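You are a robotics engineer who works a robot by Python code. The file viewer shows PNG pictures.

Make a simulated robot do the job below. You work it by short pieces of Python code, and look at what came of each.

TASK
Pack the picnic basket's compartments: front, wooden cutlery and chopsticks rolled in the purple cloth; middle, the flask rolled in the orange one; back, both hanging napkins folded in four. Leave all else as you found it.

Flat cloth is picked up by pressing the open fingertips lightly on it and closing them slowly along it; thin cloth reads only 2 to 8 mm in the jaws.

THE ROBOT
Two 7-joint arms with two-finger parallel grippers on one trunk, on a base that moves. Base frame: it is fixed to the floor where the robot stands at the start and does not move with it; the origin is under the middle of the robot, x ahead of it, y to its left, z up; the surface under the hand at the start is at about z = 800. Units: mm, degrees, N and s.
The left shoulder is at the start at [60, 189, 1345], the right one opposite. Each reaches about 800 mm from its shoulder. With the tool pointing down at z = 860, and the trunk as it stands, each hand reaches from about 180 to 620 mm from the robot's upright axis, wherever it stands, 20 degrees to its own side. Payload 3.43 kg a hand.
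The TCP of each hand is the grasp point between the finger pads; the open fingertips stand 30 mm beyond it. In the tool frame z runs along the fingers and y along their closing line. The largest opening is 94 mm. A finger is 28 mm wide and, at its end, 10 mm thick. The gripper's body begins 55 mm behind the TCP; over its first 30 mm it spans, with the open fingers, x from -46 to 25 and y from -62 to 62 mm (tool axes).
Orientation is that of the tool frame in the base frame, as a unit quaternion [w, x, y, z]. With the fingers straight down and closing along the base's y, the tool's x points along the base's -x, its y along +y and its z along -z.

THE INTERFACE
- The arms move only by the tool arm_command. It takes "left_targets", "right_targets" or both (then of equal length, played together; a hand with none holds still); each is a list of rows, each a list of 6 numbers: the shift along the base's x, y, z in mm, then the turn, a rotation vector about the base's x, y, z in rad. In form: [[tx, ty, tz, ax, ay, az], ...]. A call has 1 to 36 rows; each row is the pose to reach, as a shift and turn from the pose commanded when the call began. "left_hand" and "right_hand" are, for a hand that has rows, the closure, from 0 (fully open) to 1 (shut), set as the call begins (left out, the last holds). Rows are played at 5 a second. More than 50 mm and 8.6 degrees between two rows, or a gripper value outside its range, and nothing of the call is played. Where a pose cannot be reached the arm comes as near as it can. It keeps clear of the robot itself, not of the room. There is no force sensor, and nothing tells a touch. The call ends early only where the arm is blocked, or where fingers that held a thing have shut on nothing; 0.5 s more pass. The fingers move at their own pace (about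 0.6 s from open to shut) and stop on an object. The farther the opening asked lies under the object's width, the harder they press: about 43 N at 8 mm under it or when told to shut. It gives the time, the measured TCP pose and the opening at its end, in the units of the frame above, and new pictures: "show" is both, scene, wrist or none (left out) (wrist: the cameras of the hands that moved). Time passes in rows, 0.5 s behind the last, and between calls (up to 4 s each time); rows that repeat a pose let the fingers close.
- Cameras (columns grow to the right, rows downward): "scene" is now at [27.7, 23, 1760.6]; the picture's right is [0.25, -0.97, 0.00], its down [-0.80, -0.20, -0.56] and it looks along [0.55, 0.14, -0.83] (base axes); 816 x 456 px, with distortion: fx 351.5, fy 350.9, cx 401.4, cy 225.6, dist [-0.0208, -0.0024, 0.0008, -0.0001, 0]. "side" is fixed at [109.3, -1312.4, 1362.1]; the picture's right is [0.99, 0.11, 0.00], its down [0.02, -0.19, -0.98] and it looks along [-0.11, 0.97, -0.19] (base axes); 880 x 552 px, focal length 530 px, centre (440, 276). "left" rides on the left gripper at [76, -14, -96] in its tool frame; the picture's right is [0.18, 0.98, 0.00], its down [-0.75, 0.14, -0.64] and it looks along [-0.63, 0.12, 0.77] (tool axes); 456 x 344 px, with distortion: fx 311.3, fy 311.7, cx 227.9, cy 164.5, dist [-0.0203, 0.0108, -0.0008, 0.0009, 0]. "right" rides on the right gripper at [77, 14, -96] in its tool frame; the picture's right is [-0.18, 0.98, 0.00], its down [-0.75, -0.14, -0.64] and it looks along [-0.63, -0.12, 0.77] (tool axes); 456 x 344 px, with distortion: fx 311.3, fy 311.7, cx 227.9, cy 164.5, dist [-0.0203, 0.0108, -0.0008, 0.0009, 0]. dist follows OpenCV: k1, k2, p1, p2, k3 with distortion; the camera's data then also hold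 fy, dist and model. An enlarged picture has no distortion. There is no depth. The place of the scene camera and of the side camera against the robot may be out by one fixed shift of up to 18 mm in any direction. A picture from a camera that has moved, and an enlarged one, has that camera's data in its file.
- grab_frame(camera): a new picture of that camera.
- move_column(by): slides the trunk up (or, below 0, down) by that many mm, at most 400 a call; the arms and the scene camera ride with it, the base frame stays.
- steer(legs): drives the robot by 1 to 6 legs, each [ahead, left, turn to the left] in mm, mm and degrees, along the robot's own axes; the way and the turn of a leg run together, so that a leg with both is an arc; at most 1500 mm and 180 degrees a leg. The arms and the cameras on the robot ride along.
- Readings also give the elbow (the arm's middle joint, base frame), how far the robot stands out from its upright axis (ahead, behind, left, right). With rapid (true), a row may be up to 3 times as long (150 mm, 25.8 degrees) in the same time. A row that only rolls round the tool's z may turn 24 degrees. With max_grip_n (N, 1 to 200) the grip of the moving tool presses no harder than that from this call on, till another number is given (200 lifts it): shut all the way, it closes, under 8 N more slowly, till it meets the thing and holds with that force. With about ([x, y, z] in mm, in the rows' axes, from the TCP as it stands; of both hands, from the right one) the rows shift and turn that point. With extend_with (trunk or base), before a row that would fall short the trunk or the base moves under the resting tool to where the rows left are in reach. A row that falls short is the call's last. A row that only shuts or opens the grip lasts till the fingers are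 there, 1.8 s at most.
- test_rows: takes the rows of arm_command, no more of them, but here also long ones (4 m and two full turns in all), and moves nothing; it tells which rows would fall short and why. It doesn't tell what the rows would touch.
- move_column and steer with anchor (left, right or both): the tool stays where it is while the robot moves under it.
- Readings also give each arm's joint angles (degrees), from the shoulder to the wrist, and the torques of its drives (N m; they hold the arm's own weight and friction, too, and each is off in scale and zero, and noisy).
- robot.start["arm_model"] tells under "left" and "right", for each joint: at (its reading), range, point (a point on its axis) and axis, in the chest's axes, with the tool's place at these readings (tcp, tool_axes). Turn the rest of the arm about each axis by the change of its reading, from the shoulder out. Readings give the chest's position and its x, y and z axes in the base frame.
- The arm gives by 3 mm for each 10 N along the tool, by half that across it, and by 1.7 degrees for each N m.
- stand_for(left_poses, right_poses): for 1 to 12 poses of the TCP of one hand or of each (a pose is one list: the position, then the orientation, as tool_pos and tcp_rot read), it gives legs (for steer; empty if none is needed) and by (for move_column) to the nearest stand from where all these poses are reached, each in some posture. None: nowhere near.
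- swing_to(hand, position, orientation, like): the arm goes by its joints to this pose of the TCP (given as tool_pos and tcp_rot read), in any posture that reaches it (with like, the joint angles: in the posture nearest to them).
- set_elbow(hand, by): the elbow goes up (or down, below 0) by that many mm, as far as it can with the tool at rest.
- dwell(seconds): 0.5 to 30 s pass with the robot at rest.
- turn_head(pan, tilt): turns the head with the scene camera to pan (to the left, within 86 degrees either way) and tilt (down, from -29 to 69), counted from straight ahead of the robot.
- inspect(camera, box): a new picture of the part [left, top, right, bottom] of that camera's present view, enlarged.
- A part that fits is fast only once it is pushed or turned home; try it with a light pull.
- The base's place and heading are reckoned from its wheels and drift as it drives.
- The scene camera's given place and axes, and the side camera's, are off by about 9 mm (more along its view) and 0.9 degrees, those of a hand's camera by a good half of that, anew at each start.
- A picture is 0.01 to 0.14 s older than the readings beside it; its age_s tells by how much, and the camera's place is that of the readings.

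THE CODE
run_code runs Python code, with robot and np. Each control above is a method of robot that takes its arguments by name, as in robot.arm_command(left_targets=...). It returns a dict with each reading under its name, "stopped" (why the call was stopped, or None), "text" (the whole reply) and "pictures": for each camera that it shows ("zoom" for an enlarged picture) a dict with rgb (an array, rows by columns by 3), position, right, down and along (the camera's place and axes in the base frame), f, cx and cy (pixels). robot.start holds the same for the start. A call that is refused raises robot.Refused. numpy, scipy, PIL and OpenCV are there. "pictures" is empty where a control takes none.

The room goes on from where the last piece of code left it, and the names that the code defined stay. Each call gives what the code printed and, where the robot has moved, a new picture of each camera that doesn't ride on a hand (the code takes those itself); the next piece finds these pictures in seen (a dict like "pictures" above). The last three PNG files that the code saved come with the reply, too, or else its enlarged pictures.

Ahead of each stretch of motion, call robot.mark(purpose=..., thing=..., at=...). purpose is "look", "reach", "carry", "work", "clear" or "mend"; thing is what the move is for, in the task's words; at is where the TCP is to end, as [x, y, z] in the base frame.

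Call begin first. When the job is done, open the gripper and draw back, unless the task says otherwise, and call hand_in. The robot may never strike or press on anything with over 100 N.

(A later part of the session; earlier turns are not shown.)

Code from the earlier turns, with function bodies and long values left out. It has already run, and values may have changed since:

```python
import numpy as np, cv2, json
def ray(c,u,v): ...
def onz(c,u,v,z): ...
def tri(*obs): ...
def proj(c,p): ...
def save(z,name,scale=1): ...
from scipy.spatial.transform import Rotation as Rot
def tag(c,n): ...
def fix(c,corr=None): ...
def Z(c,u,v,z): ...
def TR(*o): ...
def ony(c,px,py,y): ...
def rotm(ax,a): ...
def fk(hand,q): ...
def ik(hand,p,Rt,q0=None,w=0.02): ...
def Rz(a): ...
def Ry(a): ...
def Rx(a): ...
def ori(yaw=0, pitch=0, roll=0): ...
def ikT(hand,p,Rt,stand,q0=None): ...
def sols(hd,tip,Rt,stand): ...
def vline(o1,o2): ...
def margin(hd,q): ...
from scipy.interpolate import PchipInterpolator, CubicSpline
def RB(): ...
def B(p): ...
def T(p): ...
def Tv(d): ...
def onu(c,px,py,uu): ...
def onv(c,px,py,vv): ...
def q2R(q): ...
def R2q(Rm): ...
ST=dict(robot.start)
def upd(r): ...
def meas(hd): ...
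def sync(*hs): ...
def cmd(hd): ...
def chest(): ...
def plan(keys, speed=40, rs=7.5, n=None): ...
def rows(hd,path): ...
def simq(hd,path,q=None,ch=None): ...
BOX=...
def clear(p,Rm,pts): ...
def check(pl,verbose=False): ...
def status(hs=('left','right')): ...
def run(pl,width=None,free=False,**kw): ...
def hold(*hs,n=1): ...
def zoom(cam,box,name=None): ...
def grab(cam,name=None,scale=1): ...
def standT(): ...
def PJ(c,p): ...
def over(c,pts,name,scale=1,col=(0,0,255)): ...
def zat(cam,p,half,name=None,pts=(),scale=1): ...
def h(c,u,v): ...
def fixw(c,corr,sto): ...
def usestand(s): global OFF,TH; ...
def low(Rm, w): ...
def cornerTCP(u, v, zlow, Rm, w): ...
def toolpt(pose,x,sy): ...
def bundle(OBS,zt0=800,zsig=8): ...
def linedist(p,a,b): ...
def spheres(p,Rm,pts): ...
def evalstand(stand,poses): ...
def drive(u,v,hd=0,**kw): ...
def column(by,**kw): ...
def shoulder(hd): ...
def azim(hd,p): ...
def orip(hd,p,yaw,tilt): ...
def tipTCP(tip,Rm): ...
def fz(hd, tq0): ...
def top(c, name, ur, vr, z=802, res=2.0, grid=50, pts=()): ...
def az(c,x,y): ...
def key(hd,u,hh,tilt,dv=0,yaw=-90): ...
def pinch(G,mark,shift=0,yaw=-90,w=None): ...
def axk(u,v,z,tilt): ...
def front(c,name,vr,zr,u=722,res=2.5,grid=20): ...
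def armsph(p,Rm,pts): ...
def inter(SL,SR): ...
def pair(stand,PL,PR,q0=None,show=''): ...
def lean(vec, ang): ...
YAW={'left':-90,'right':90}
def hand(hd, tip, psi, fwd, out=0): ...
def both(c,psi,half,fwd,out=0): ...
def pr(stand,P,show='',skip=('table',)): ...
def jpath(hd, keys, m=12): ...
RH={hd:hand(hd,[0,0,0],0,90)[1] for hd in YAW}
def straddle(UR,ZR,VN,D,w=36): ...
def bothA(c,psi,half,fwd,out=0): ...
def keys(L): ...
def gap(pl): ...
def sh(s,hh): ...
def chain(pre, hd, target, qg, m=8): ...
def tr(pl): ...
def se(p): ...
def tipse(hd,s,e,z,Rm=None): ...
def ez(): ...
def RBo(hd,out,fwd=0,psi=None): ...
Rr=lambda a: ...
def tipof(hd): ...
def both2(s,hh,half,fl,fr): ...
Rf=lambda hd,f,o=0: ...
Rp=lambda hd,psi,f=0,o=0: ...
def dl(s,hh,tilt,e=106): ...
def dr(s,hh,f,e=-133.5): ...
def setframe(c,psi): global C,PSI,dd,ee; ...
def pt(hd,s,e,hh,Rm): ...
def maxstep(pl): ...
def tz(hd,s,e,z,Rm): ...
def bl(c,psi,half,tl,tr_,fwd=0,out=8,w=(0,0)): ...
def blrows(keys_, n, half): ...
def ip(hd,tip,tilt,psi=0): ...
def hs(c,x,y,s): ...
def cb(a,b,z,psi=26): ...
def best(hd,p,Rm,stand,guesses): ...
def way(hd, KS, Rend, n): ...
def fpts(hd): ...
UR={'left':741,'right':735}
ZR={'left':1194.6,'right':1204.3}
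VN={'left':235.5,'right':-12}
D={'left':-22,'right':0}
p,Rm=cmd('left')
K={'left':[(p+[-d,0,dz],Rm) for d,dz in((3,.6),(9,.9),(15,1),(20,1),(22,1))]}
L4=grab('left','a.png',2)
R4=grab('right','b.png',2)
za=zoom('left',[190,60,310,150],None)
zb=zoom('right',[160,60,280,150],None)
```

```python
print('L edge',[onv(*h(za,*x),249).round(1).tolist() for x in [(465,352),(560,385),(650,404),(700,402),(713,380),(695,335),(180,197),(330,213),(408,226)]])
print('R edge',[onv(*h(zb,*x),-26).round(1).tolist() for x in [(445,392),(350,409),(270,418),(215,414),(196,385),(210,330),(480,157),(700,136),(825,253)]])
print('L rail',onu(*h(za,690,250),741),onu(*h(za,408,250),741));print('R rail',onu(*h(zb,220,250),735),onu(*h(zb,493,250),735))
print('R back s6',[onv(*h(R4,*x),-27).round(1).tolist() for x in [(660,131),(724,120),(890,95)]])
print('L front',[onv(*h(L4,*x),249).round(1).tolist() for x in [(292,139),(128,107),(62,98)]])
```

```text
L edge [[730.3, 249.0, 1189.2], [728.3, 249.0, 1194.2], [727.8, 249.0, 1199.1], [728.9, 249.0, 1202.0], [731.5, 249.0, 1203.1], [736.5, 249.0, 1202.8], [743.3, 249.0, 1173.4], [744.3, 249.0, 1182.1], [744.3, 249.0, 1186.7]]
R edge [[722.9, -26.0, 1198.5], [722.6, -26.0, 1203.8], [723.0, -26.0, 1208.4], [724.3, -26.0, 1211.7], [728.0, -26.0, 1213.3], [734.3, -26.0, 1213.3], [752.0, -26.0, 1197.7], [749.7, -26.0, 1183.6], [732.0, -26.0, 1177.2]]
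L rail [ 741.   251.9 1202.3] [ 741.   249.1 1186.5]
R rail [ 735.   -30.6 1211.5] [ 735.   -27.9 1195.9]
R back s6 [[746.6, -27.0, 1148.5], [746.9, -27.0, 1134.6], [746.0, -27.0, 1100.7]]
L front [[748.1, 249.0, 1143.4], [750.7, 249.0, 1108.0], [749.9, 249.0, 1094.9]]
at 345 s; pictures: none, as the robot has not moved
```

```python
UR={'left':740.5,'right':736.5};ZC={'left':1186.3,'right':1194.9}
K={}
for hd in YAW:
    u0=UR[hd]-30+2.5;z=ZC[hd];v=VN[hd]
    K[hd]=[(np.array(p,float),RH[hd]) for p in([u0,v,z+3.5],[u0+6.5,v,z+3.8],[u0+7,v,z],[u0+6.5,v,z-.2],[u0+3,v,z-.2],[u0,v,z-.2])]
robot.mark(purpose='work',thing='yellow napkin',at=B(K['right'][-1][0]).tolist())
run(K)
za=zoom('left',[190,60,310,150],None);zb=zoom('right',[160,60,280,150],None)
save(za,'a.png',2);save(zb,'b.png',2);S4=zat('scene',[730,115,1150],130,'c.png',scale=1.5)
```

```text
left at [ 712.5  235.8 1185.8] err [-0.5  0.3 -0.3] [ 0.  -0.2 -0. ] w 36.1 q [37.4, 25.0, 46.8, 74.5, -42.3, -64.0, -68.2] tq [-0.39, -10.54, -7.86, -4.15, 0.24, -0.78, -0.02]
right at [ 709.8  -11.7 1195.5] err [0.8 0.3 0.8] [-0.2 -0.7  0.2] w 36.5 q [-49.5, 48.1, 22.0, 64.6, 58.1, -62.8, -127.2] tq [-0.34, -14.83, -9.62, -4.41, -0.31, -0.44, -0.04]
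at 348 s; pictures: scene, side, a.png, b.png, c.png
```

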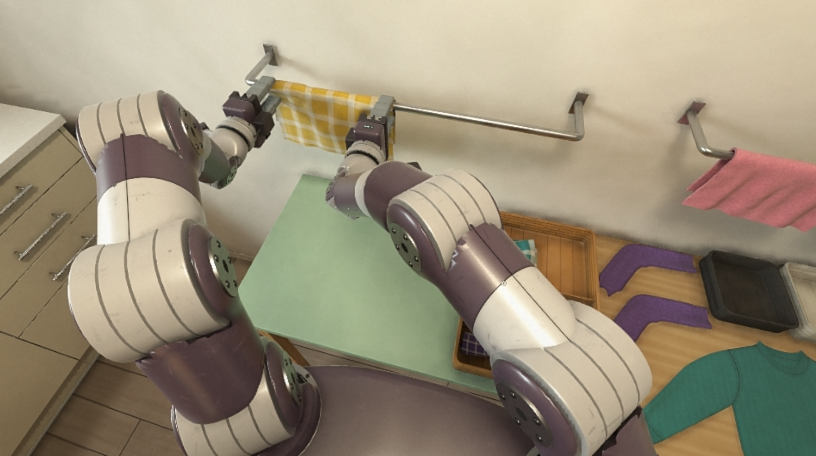

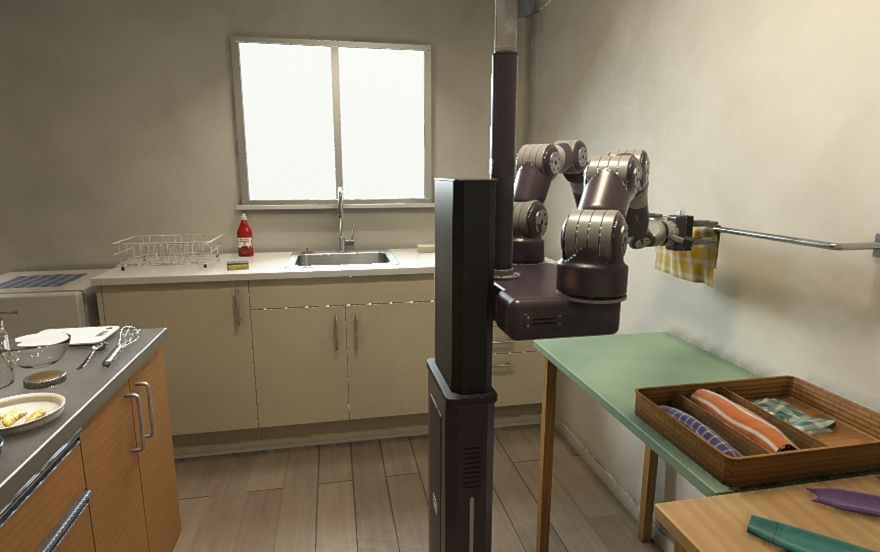

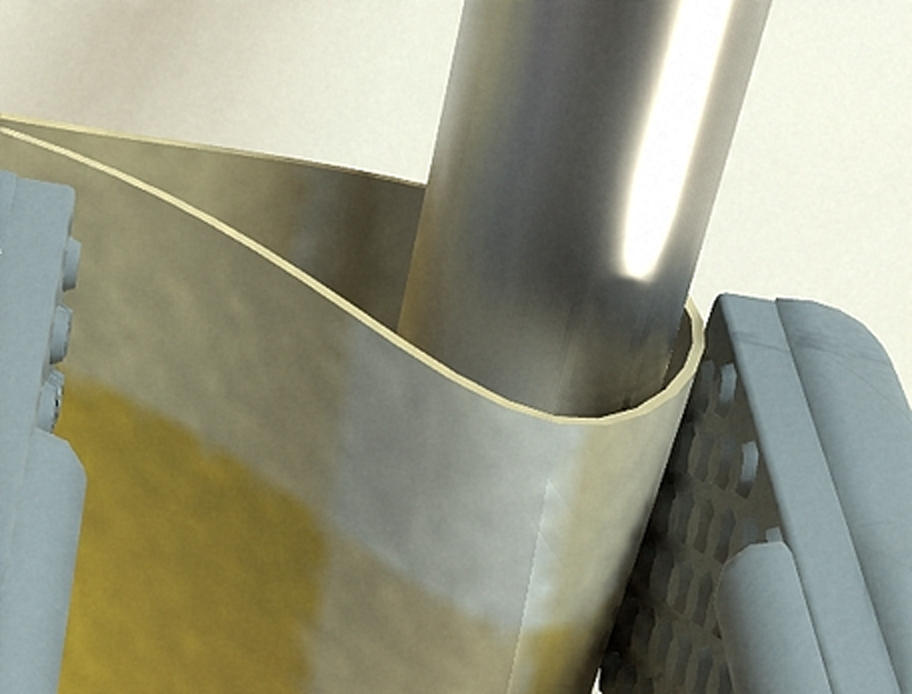

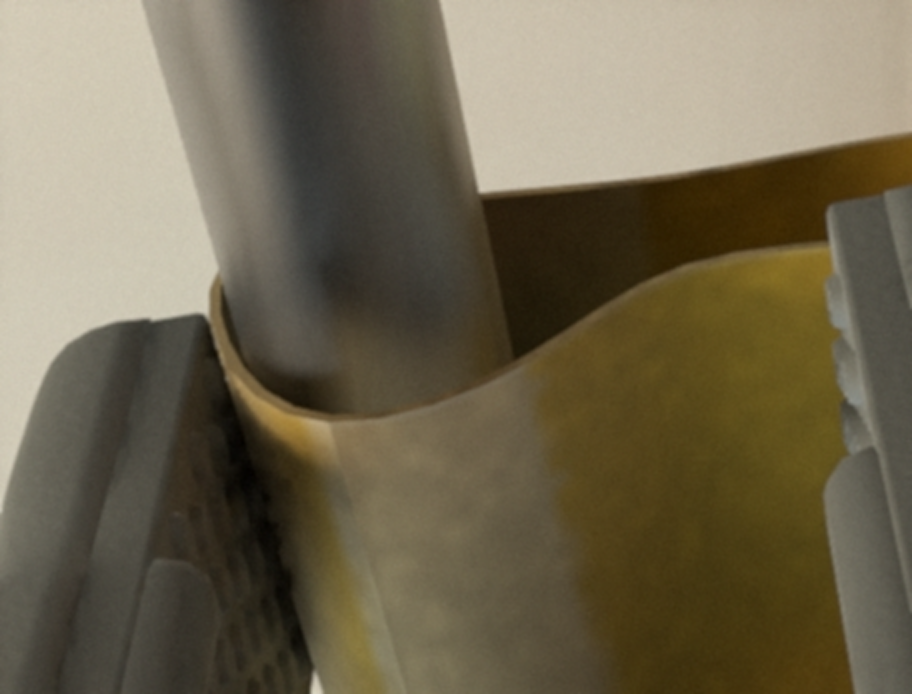

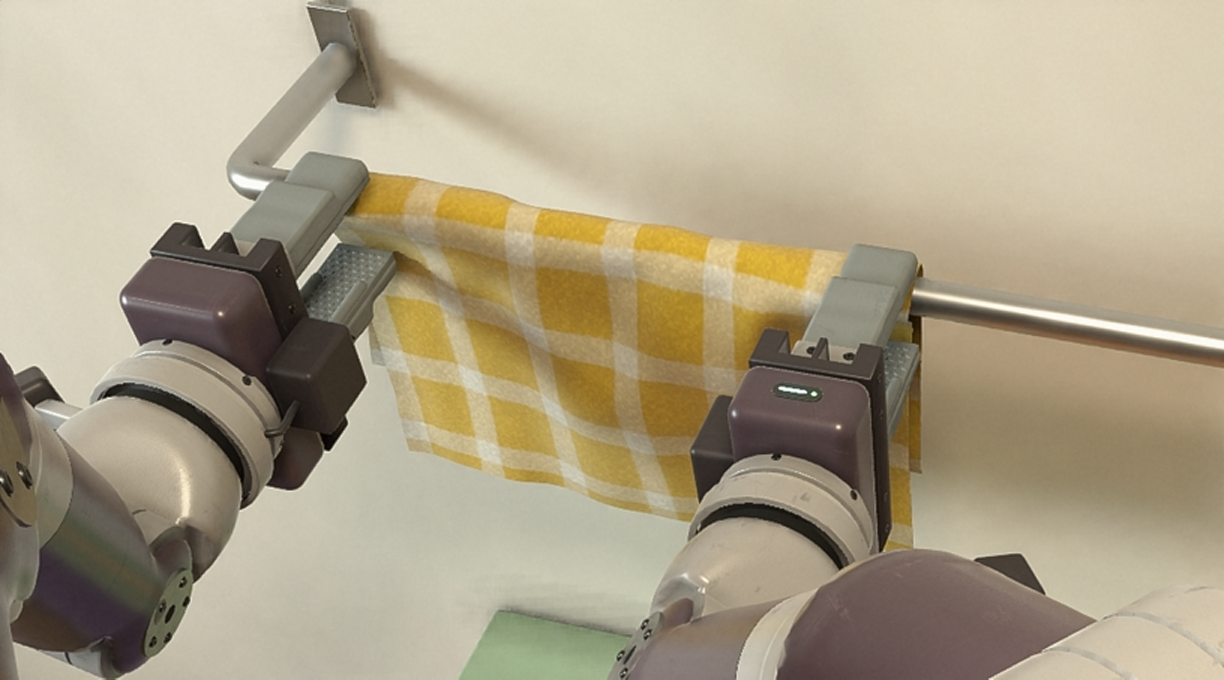

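```python
K={hd:[(np.array([UR[hd]-27.5,VN[hd],ZC[hd]+(ZR[hd]+.3-ZC[hd])*s]),RH[hd]) for s in(.15,.45,.75,1,1,1)] for hd in YAW}
robot.mark(purpose='reach',thing='yellow napkin',at=B(K['right'][-1][0]).tolist())
run(K,width={'left':0,'right':0},max_grip_n=4)
za=zoom('left',[170,50,310,155],None);zb=zoom('right',[160,50,300,155],None)
save(za,'a.png',2);save(zb,'b.png',2)
```

```text
left at [ 712.9  235.2 1194.6] err [-0.1 -0.3 -0.3] [-0.1 -0.2 -0.1] w 18.6 q [37.4, 23.8, 46.3, 75.2, -42.7, -63.3, -67.3] tq [-0.69, -10.46, -7.41, -4.14, 0.22, -0.78, -0.16]
right at [ 709.5  -11.6 1204.8] err [0.5 0.4 0.2] [-0.1 -0.1  0.3] w 18.2 q [-49.6, 46.6, 21.7, 65.4, 58.9, -61.9, -128.2] tq [-0.24, -16.12, -10.15, -4.63, -0.53, -0.69, -0.04]
at 350 s; pictures: scene, side, a.png, b.png
```

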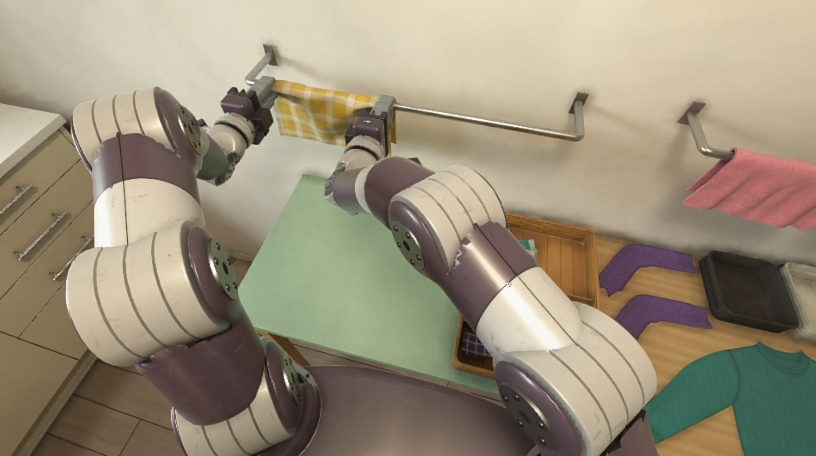

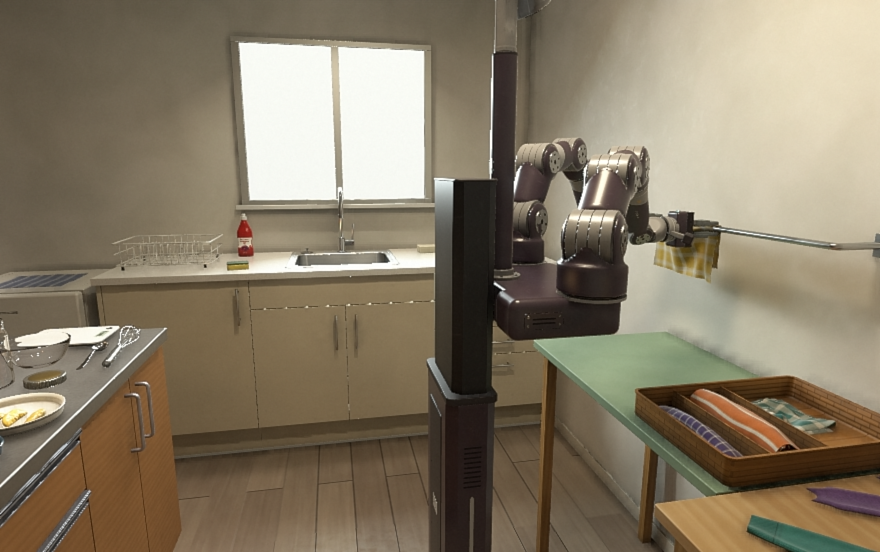

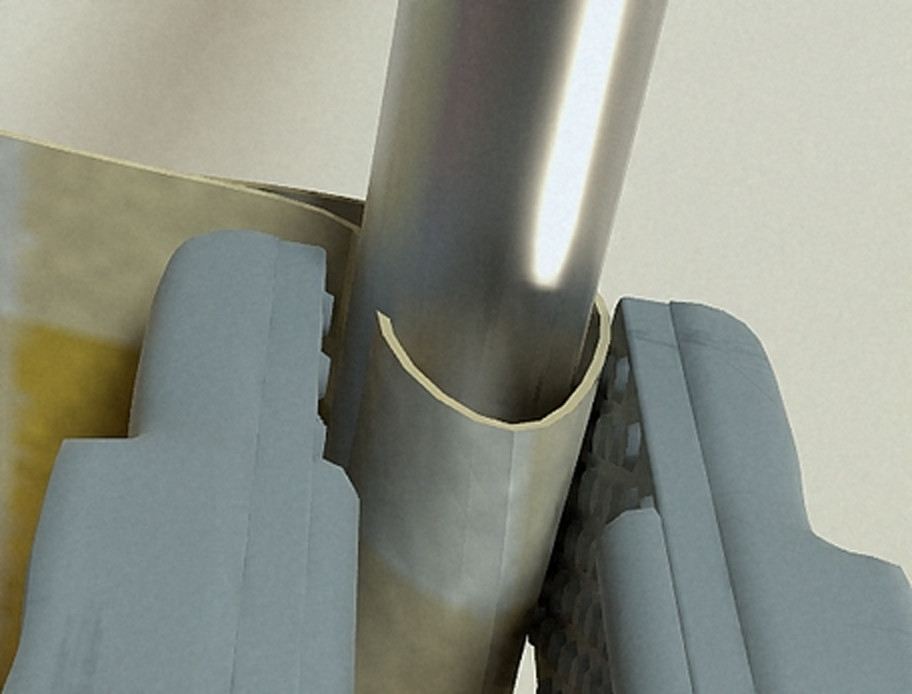

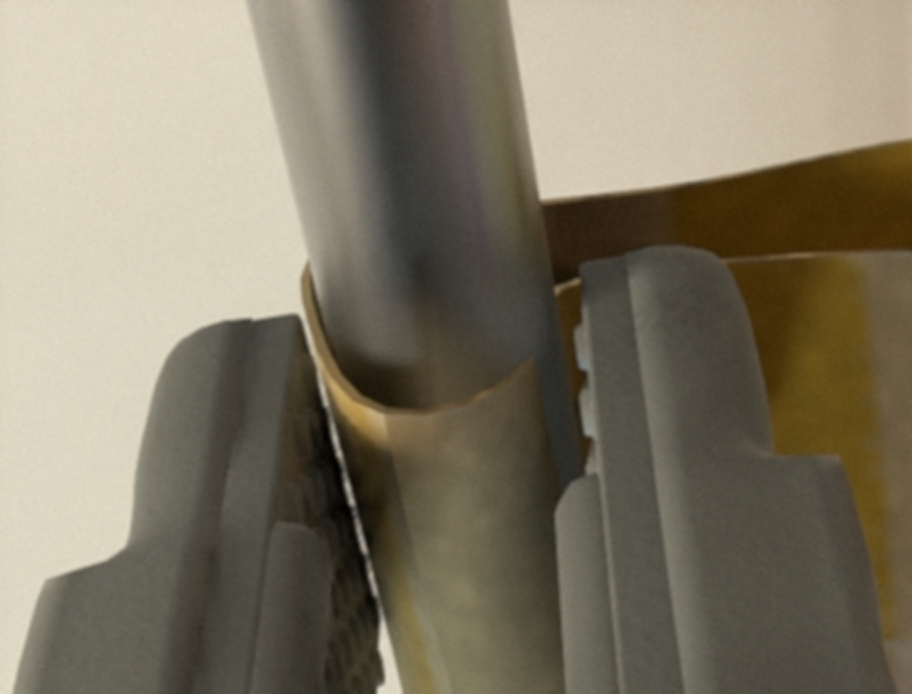

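```python
K={hd:[(np.array([UR[hd]-30+d,VN[hd],ZR[hd]+.4]),RH[hd]) for d in(1,-1.5,-3.5,-5.5,-7.5,-9.5,-12,-14)] for hd in YAW}
robot.mark(purpose='reach',thing='yellow napkin',at=B(K['right'][-1][0]).tolist())
run(K,width={'left':0,'right':0},max_grip_n=6)
za=zoom('left',[150,20,330,155],None);zb=zoom('right',[140,20,320,155],None)
save(za,'a.png',2);save(zb,'b.png',2);S4=zat('scene',[730,115,1150],130,'c.png',scale=1.5)
```

```text
left at [ 696.9  235.  1193.9] err [ 0.4 -0.5 -1.1] [ 0.  -0.3 -0.1] w 2.3 q [38.8, 21.5, 47.9, 77.8, -43.3, -65.4, -68.3] tq [0.07, -10.98, -7.74, -4.22, 0.3, -1.0, -0.06]
right at [ 693.1  -11.2 1204.2] err [ 0.6  0.8 -0.5] [-0.3 -0.2  0.2] w 11.4 q [-51.1, 44.5, 23.1, 68.0, 59.5, -63.9, -127.3] tq [-0.68, -17.12, -10.83, -4.72, -0.73, -1.03, 0.02]
at 353 s; pictures: scene, side, a.png, b.png, c.png
```

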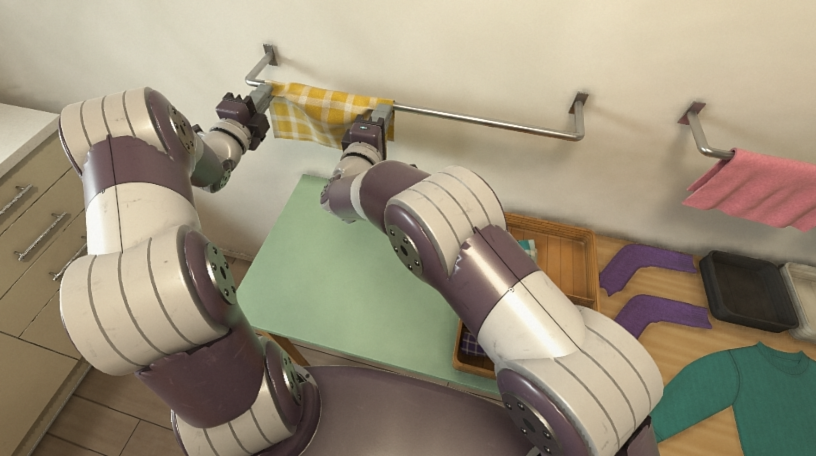

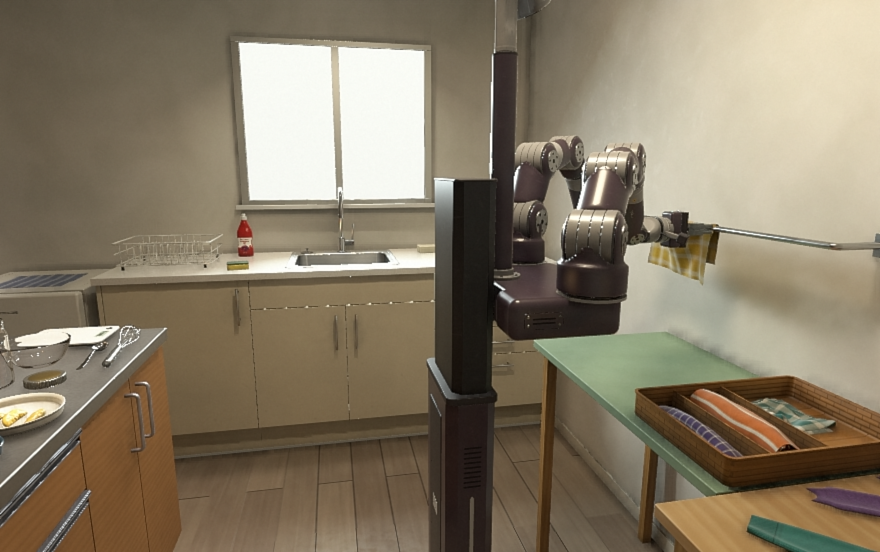

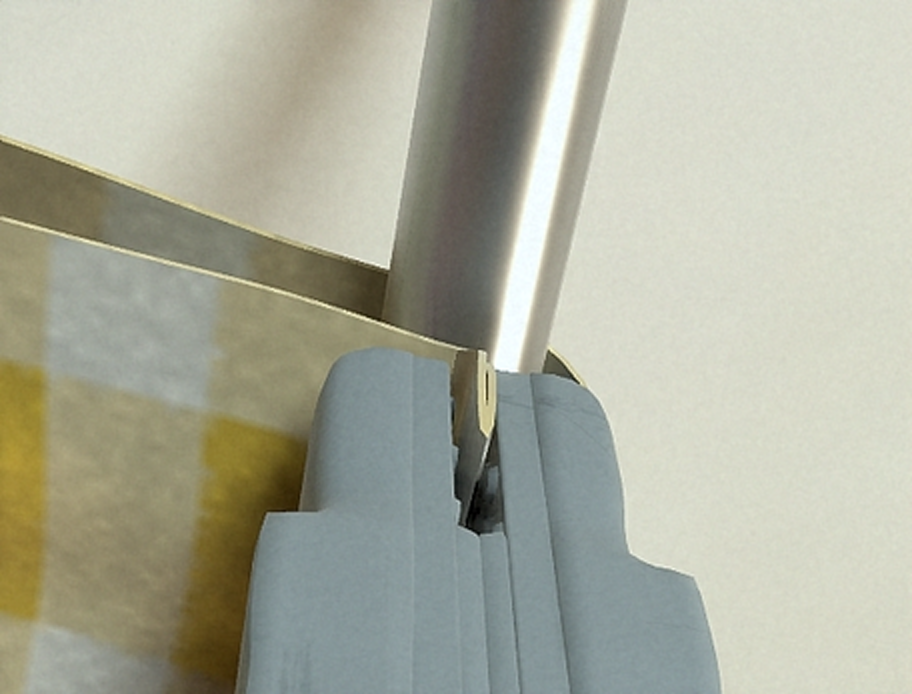

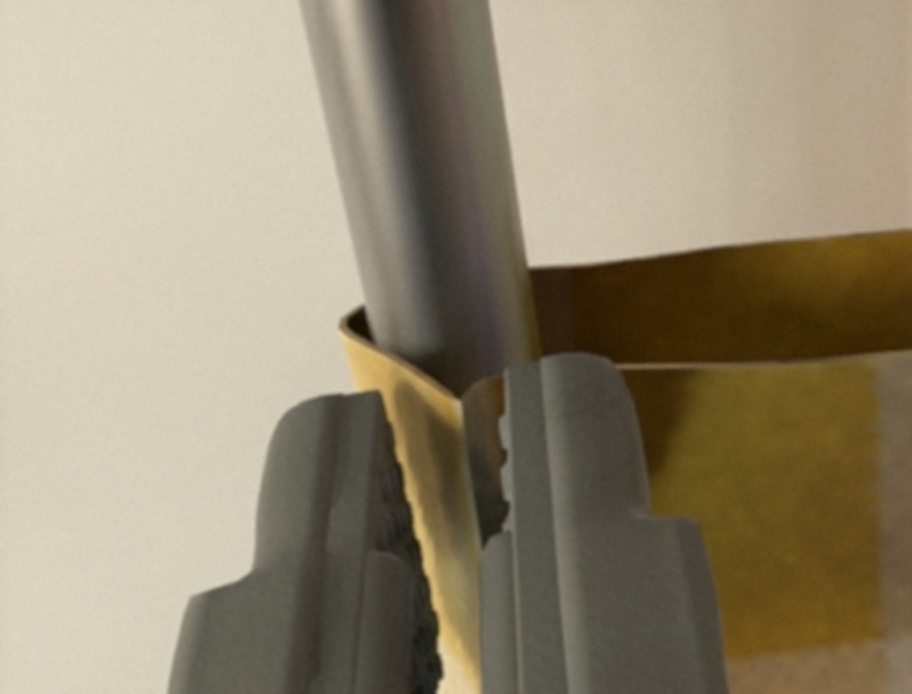

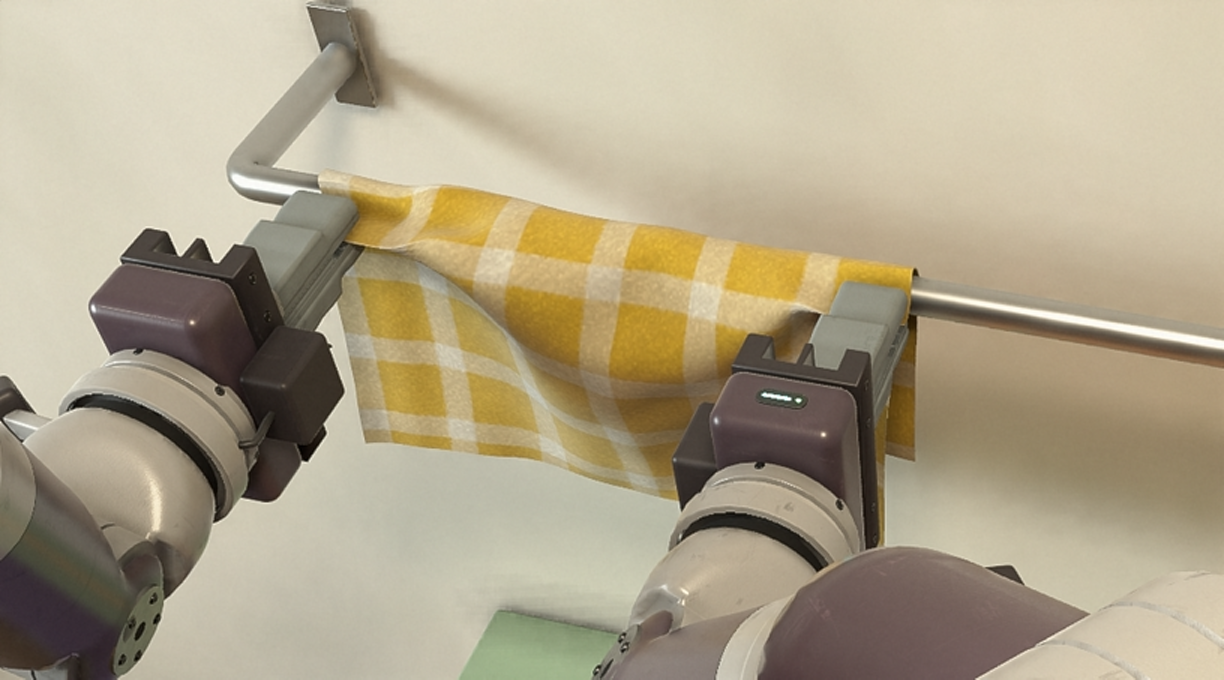

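```python
run(hold('left','right',n=3),width={'left':0,'right':0},max_grip_n=22)
za=zoom('left',[150,20,330,155],None);zb=zoom('right',[140,20,320,155],None)
save(za,'a.png',2);save(zb,'b.png',2)
```

```text
left at [ 696.7  235.  1194.1] err [ 0.2 -0.5 -0.9] [-0.1 -0.2 -0.1] w 2.3 q [38.8, 21.4, 47.9, 77.9, -43.4, -65.2, -68.2] tq [-0.2, -10.55, -7.96, -4.18, 0.31, -0.93, -0.04]
right at [ 693.2  -11.3 1204.4] err [ 0.7  0.7 -0.3] [-0.3 -0.4  0.1] w 2.3 q [-51.0, 44.6, 23.1, 68.0, 59.2, -64.1, -127.1] tq [0.11, -16.94, -11.24, -5.16, -0.63, -0.95, -0.03]
at 356 s; pictures: scene, side, a.png, b.png
```

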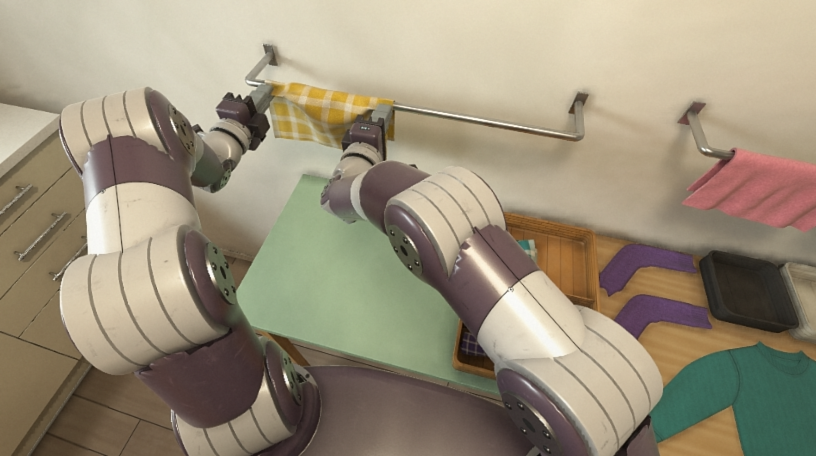

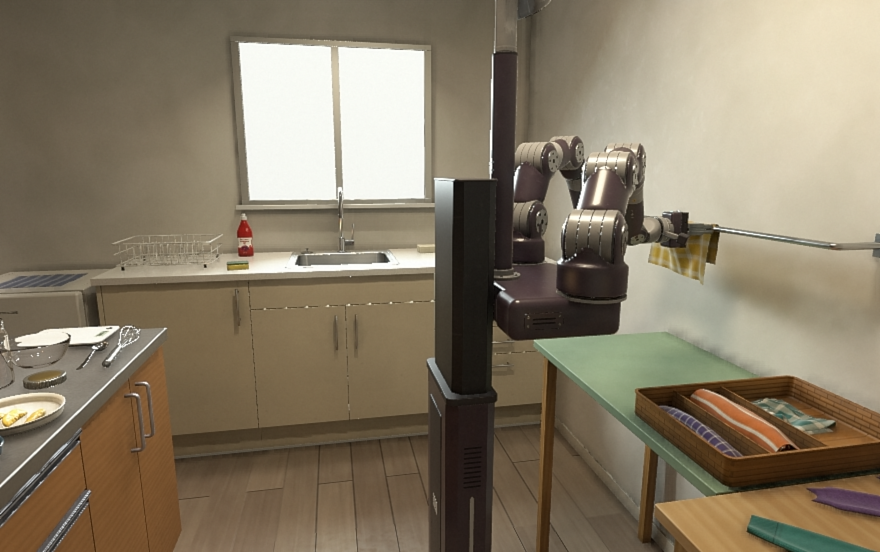

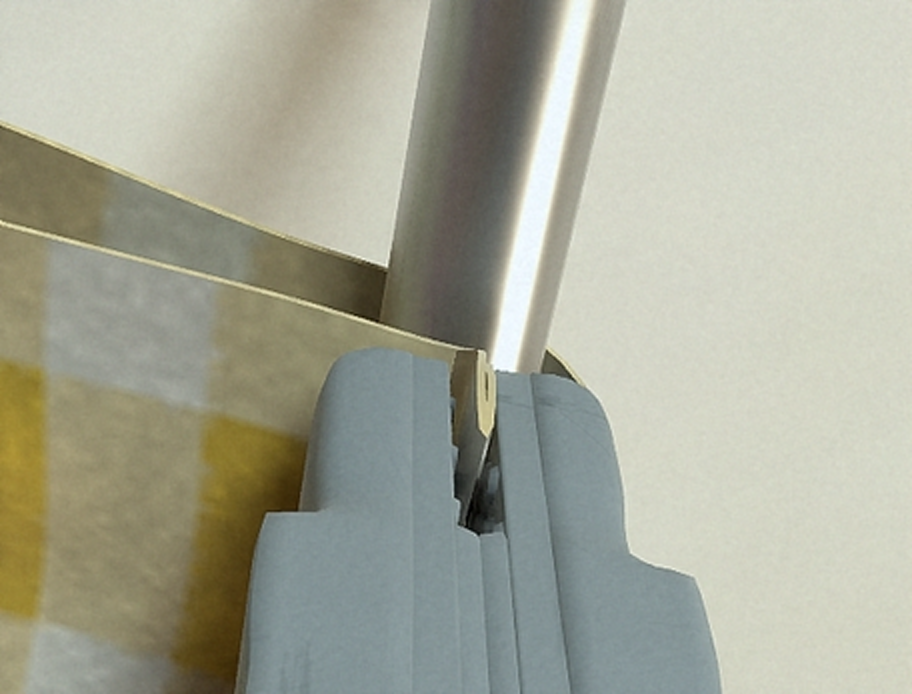

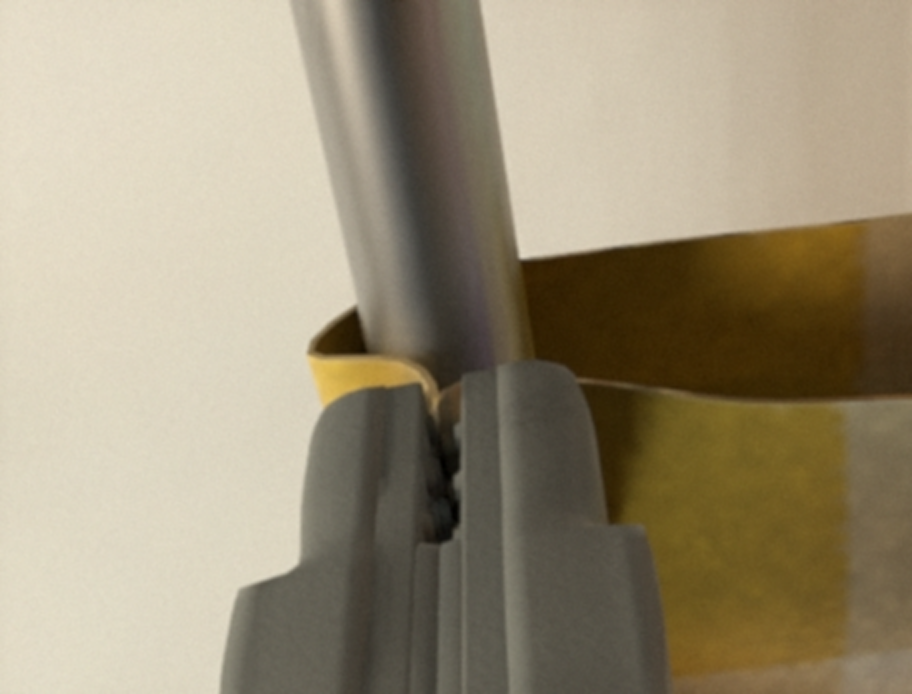

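```python
setframe((565,10),35)
def b2(x): return {'left':bothA(x[:3],x[3],x[4],x[5])['left'],'right':bothA(x[:3],x[3],x[4],x[6])['right']}
def seq(KS,n,f=b2,sp=32,w0=.6,w1=.4):
    A=np.array(KS,float);t=[0]
    for a,b in zip(A[:-1],A[1:]):
        Pa,Pb=f(a),f(b);t.append(t[-1]+max(max(np.linalg.norm(Pa[hd][0]-Pb[hd][0])/sp,np.degrees(Rot.from_matrix(Pa[hd][1]@Pb[hd][1].T).magnitude())/6.5) for hd in YAW))
    F=PchipInterpolator(t,A);w=np.ones(n);w[0]=w0;w[-1]=w1;w[-2]=.8;s=np.minimum(np.cumsum(w)/w.sum()*t[-1],t[-1]);print('t',round(t[-1],1))
    return keys([f(x) for x in F(s)])
KS=[[724.5,113.5,1200,-1.5,125.5,90,90],[690,113,1203,0,127,88,88],[635,110,1185,3,129,73,74],[600,102,1130,10,130,57,62],[615,88,1062,24,130,46,56],[*sh(112,200),35,130,40,56]]
pl=seq(KS,17)
check(pl,True);gap(pl);print(maxstep(pl))
KL=[[*sh(112,200),35,130,40,56],[*sh(82,165),35,131,40,54],[*sh(10,95),35,131,37,46],[*sh(-50,38),35,131,32,38],[*sh(-76,13),35,131,28,33]]
pl2=seq(KL,11)
for hd in YAW:
    s=simq(hd,pl[hd]+pl2[hd])[len(pl[hd]):]
    for (p,Rm),x in zip(pl2[hd],s): print(hd,p,x[0],round(x[1],1),'wrist',x[2][5])
```

```text
t 11.8
left 17 rows; err 0.0 end q [  20.5    7.9   57.2   97.8   23.9  -23.9 -100.7] max dq [ 3.9  4.4  3.8  4.8 12.8  5.3  6.6] {}
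    [ 680.9  236.5 1197.7] [ 40.7  19.4  48.2  80.  -46.3 -66.  -67.3] 0.0
    [ 657.8  236.5 1199.6] [ 42.6  15.   49.5  84.8 -47.5 -66.  -67.9] 0.0
    [ 636.5  236.1 1198.8] [ 44.4  10.7  49.8  89.5 -49.7 -63.6 -67.6] 0.0
    [ 616.7  235.4 1195.4] [ 46.    6.6  48.9  94.2 -52.9 -58.8 -65.9] 0.0
    [ 599.7  234.1 1190.1] [ 47.    3.5  47.7  98.1 -55.9 -53.5 -63.9] 0.0
    [ 584.3  232.1 1181.9] [ 47.5   1.1  46.9 101.4 -57.5 -49.  -62.7] 0.0
    [ 568.7  229.2 1168.9] [ 47.6  -0.8  46.8 104.3 -57.9 -44.6 -62.3] 0.0
    [ 556.1  225.5 1153.4] [ 46.9  -2.2  47.2 106.5 -56.5 -40.3 -62.8] 0.0
    [ 549.5  220.8 1137.8] [ 45.2  -3.1  48.4 107.4 -52.7 -35.9 -64.1] 0.0
    [ 545.2  214.3 1121. ] [ 42.2  -4.4  51.  107.4 -45.1 -31.5 -67.2] 0.0
    [ 542.   206.2 1103.1] [ 38.5  -5.9  54.8 106.4 -34.1 -27.4 -72.2] 0.0
    [ 540.5  197.7 1085.3] [ 34.7  -6.5  58.4 104.8 -21.2 -24.5 -78.8] 0.0
    [ 541.3  190.  1068.6] [ 31.2  -5.4  60.4 103.2  -9.  -23.2 -85.3] 0.0
    [ 545.5  182.4 1052.4] [ 27.7  -2.4  60.5 101.7   2.8 -22.8 -91.5] 0.0
    [ 552.7  174.9 1036.7] [ 24.3   2.   59.3 100.1  13.3 -23.2 -96.4] 0.0
    [ 560.2  169.1 1024.5] [ 21.7   5.9  57.9  98.7  20.6 -23.7 -99.4] 0.0
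    [ 564.4  166.2 1018.5] [  20.5    7.9   57.2   97.8   23.9  -23.9 -100.7] 0.0
right 17 rows; err 0.0 end q [-32.1  46.2  34.2  63.6  -7.6 -20.2 -84.5] max dq [ 3.6  4.5  2.6  4.6 11.6  5.   7.6] {}
    [ 681.3  -12.2 1206.2] [ -52.3   43.4   23.3   69.3   61.8  -65.  -127.7] 0.0
    [ 662.4  -14.  1208.1] [ -53.7   39.3   24.8   73.6   62.5  -64.9 -126.5] 0.0
    [ 645.   -15.9 1207.3] [ -55.    35.5   25.6   77.7   64.8  -62.8 -126.7] 0.0
    [ 629.1  -17.9 1203.7] [ -56.1   32.    25.6   81.4   68.4  -58.9 -128.3] 0.0
    [ 616.8  -20.  1198.2] [ -56.6   29.3   25.3   84.3   71.6  -54.8 -130.2] 0.0
    [ 607.5  -22.4 1189.5] [ -56.6   27.5   25.4   86.6   73.   -51.2 -131. ] 0.0
    [ 599.8  -25.3 1176.1] [ -56.2   26.2   26.    88.7   73.   -47.5 -130.8] 0.0
    [ 596.6  -28.4 1160.1] [ -55.2   25.6   26.9   90.    71.3  -43.7 -129.9] 0.0
    [ 600.9  -31.4 1143.9] [ -53.3   25.8   28.1   90.    67.6  -39.8 -128.2] 0.0
    [ 612.   -34.6 1126.7] [ -50.2   26.5   29.7   88.8   60.9  -34.9 -125.7] 0.0
    [ 626.7  -37.6 1108.3] [ -46.6   27.7   31.8   86.1   51.8  -30.  -121.7] 0.0
    [ 641.9  -40.  1090. ] [ -43.2   29.4   34.4   82.2   40.9  -26.2 -116.1] 0.0
    [ 656.1  -42.  1072.6] [ -40.4   31.6   36.8   77.9   29.5  -24.4 -109.1] 0.0
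    [ 672.3  -43.6 1055.8] [ -37.6   34.9   37.9   73.3   18.1  -22.9 -102. ] 0.0
    [ 690.3  -45.  1039.5] [-35.   39.4  37.3  68.8   6.5 -21.6 -94.4] 0.0
    [ 705.6  -46.  1026.9] [-33.   43.8  35.5  65.3  -2.9 -20.7 -87.9] 0.0
    [ 713.4  -46.5 1020.8] [-32.1  46.2  34.2  63.6  -7.6 -20.2 -84.5] 0.0
every row is in reach
gap [123 118 113 110 109 110 113 118 128 143 157 165 165 166 166 166 167]
(np.float64(5.552489603996623), np.float64(24.327995374882725))
t 8.1
left [ 555.9  160.8 1006.2] [ 20.1   8.2  59.5  98.   22.2 -26.5 -98.4] 0.0 wrist [ 448.    85.1 1163.3]
left [541.4 151.3 986.3] [ 19.2   9.   63.2  98.2  20.3 -30.8 -95.3] 0.0 wrist [ 433.4   75.5 1143.3]
left [526.3 140.7 967.2] [ 18.1  10.1  66.5  98.2  19.3 -34.9 -92.7] 0.0 wrist [ 418.9   65.4 1124.7]
left [510.8 129.9 948.7] [ 16.9  11.6  69.4  98.1  18.8 -38.2 -90.6] 0.0 wrist [ 405.1   55.7 1107.9]
left [495.1 118.9 930.6] [ 15.6  13.3  72.1  97.6  18.5 -40.9 -88.5] 0.0 wrist [ 391.7   46.4 1092.1]
left [479.4 107.9 912.3] [ 14.   15.6  74.8  96.6  18.5 -43.5 -86.4] 0.0 wrist [ 378.6   37.2 1076.2]
left [463.8  96.9 894. ] [ 12.4  18.2  77.2  95.2  18.5 -45.5 -84.3] 0.0 wrist [ 366.1   28.4 1060.7]
left [448.1  86.  875.7] [ 10.6  21.1  79.4  93.4  18.7 -46.9 -82.2] 0.0 wrist [ 354.5   20.3 1045.9]
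left [432.5  75.1 857.3] [  8.7  24.3  81.2  91.3  18.7 -47.4 -80. ] 0.0 wrist [ 344.    13.  1031.5]
left [420.2  66.4 842.5] [  7.5  27.   82.1  89.5  18.4 -46.7 -78.3] 0.0 wrist [ 337.7    8.6 1021. ]
left [414.1  62.1 835. ] [  7.   28.4  82.4  88.6  18.1 -46.  -77.4] 0.0 wrist [ 335.2    6.8 1016. ]
right [ 705.6  -52.6 1008.8] [-32.   46.   35.6  64.8  -7.3 -22.  -85.1] 0.0 wrist [ 567.3 -149.5 1125.1]
right [692.  -62.7 989.3] [-31.8  45.8  37.7  66.6  -6.8 -24.4 -85.7] 0.0 wrist [ 555.8 -158.2 1109.2]
right [677.3 -73.  970.8] [-31.7  45.5  39.6  68.3  -6.5 -26.2 -86.3] 0.0 wrist [ 544.  -166.4 1095.5]
right [662.1 -83.7 953. ] [-31.6  45.3  41.3  70.   -6.3 -27.3 -86.7] 0.0 wrist [ 532.6 -174.4 1083.5]
right [646.7 -94.5 935.4] [-31.4  45.4  42.8  71.6  -6.1 -27.9 -87.1] 0.0 wrist [ 521.7 -182.1 1072.3]
right [ 631.3 -105.2  917.7] [-31.3  45.7  44.1  72.8  -6.  -28.5 -87.5] 0.0 wrist [ 511.1 -189.5 1060.8]
right [ 616.  -116.   899.9] [-31.2  46.3  45.4  73.8  -5.8 -28.9 -87.8] 0.0 wrist [ 500.7 -196.7 1049. ]
right [ 600.6 -126.8  882.1] [-31.   47.2  46.5  74.6  -5.7 -29.1 -88.2] 0.0 wrist [ 491.  -203.5 1037.4]
right [ 585.2 -137.5  864.1] [-30.9  48.3  47.3  75.1  -5.6 -28.4 -88.4] 0.0 wrist [ 482.5 -209.5 1026.2]
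right [ 573.1 -146.   849.5] [-30.8  49.5  47.5  75.2  -5.6 -26.9 -88.6] 0.0 wrist [ 477.5 -213.  1018.1]
right [ 567.  -150.3  842.2] [-30.8  50.2  47.5  75.1  -5.6 -25.9 -88.6] 0.0 wrist [ 475.5 -214.4 1014.1]
at 356 s; pictures: scene, side
```

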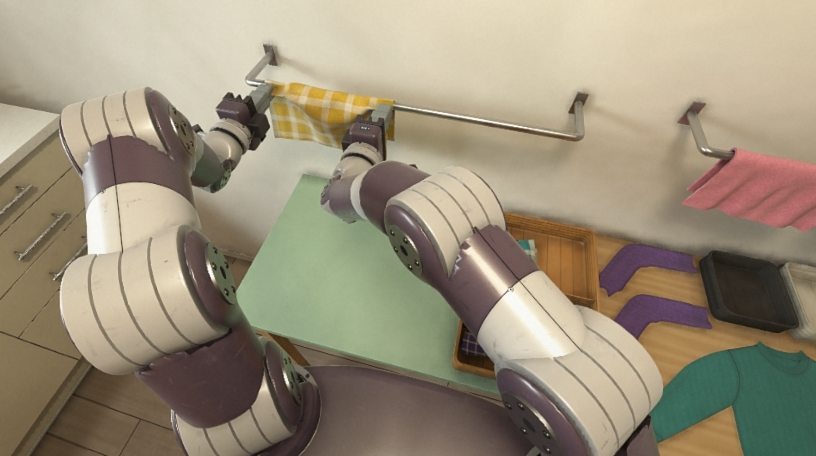

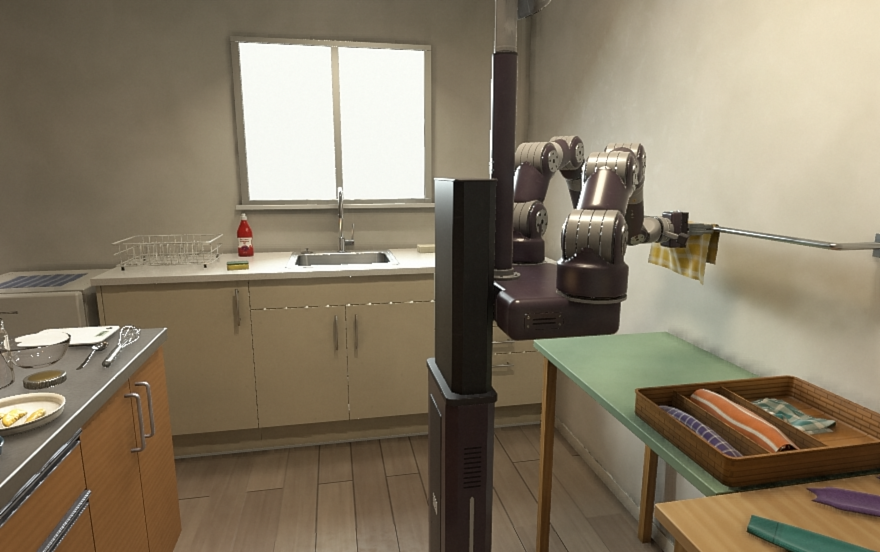

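```python
KS[-1]=[*sh(112,200),35,130,44,53];KS[-2]=[615,88,1062,24,130,48,55]
pl=seq(KS,17)
if tr(pl).startswith('every'):
    robot.mark(purpose='carry',thing='yellow napkin',at=B(pl['right'][-1][0]).tolist())
    run(pl)
    L1=grab('left','a.png',2);R1=grab('right','b.png',2);S1=zat('side',[655,75,920],90,'c.png',scale=1.3)
```

```text
t 11.6
left at [ 562.3  164.5 1016.3] err [-0.8 -0.8 -0.8] [ 0.3 -0.  -0.3] w 2.3 q [19.9, 3.7, 65.3, 95.0, 22.2, -29.1, -98.9] tq [-0.21, -7.16, -6.99, -3.09, -0.06, -0.62, -0.05]
right at [ 714.1  -45.6 1021.7] err [-0.1  0.4 -0.4] [ 0.  -0.4 -0. ] w 2.3 q [-32.3, 45.1, 35.4, 61.2, -8.2, -15.3, -84.0] tq [-0.03, -16.49, -11.28, -5.15, -0.04, -0.97, -0.01]
at 360 s; pictures: scene, side, a.png, b.png, c.png
```

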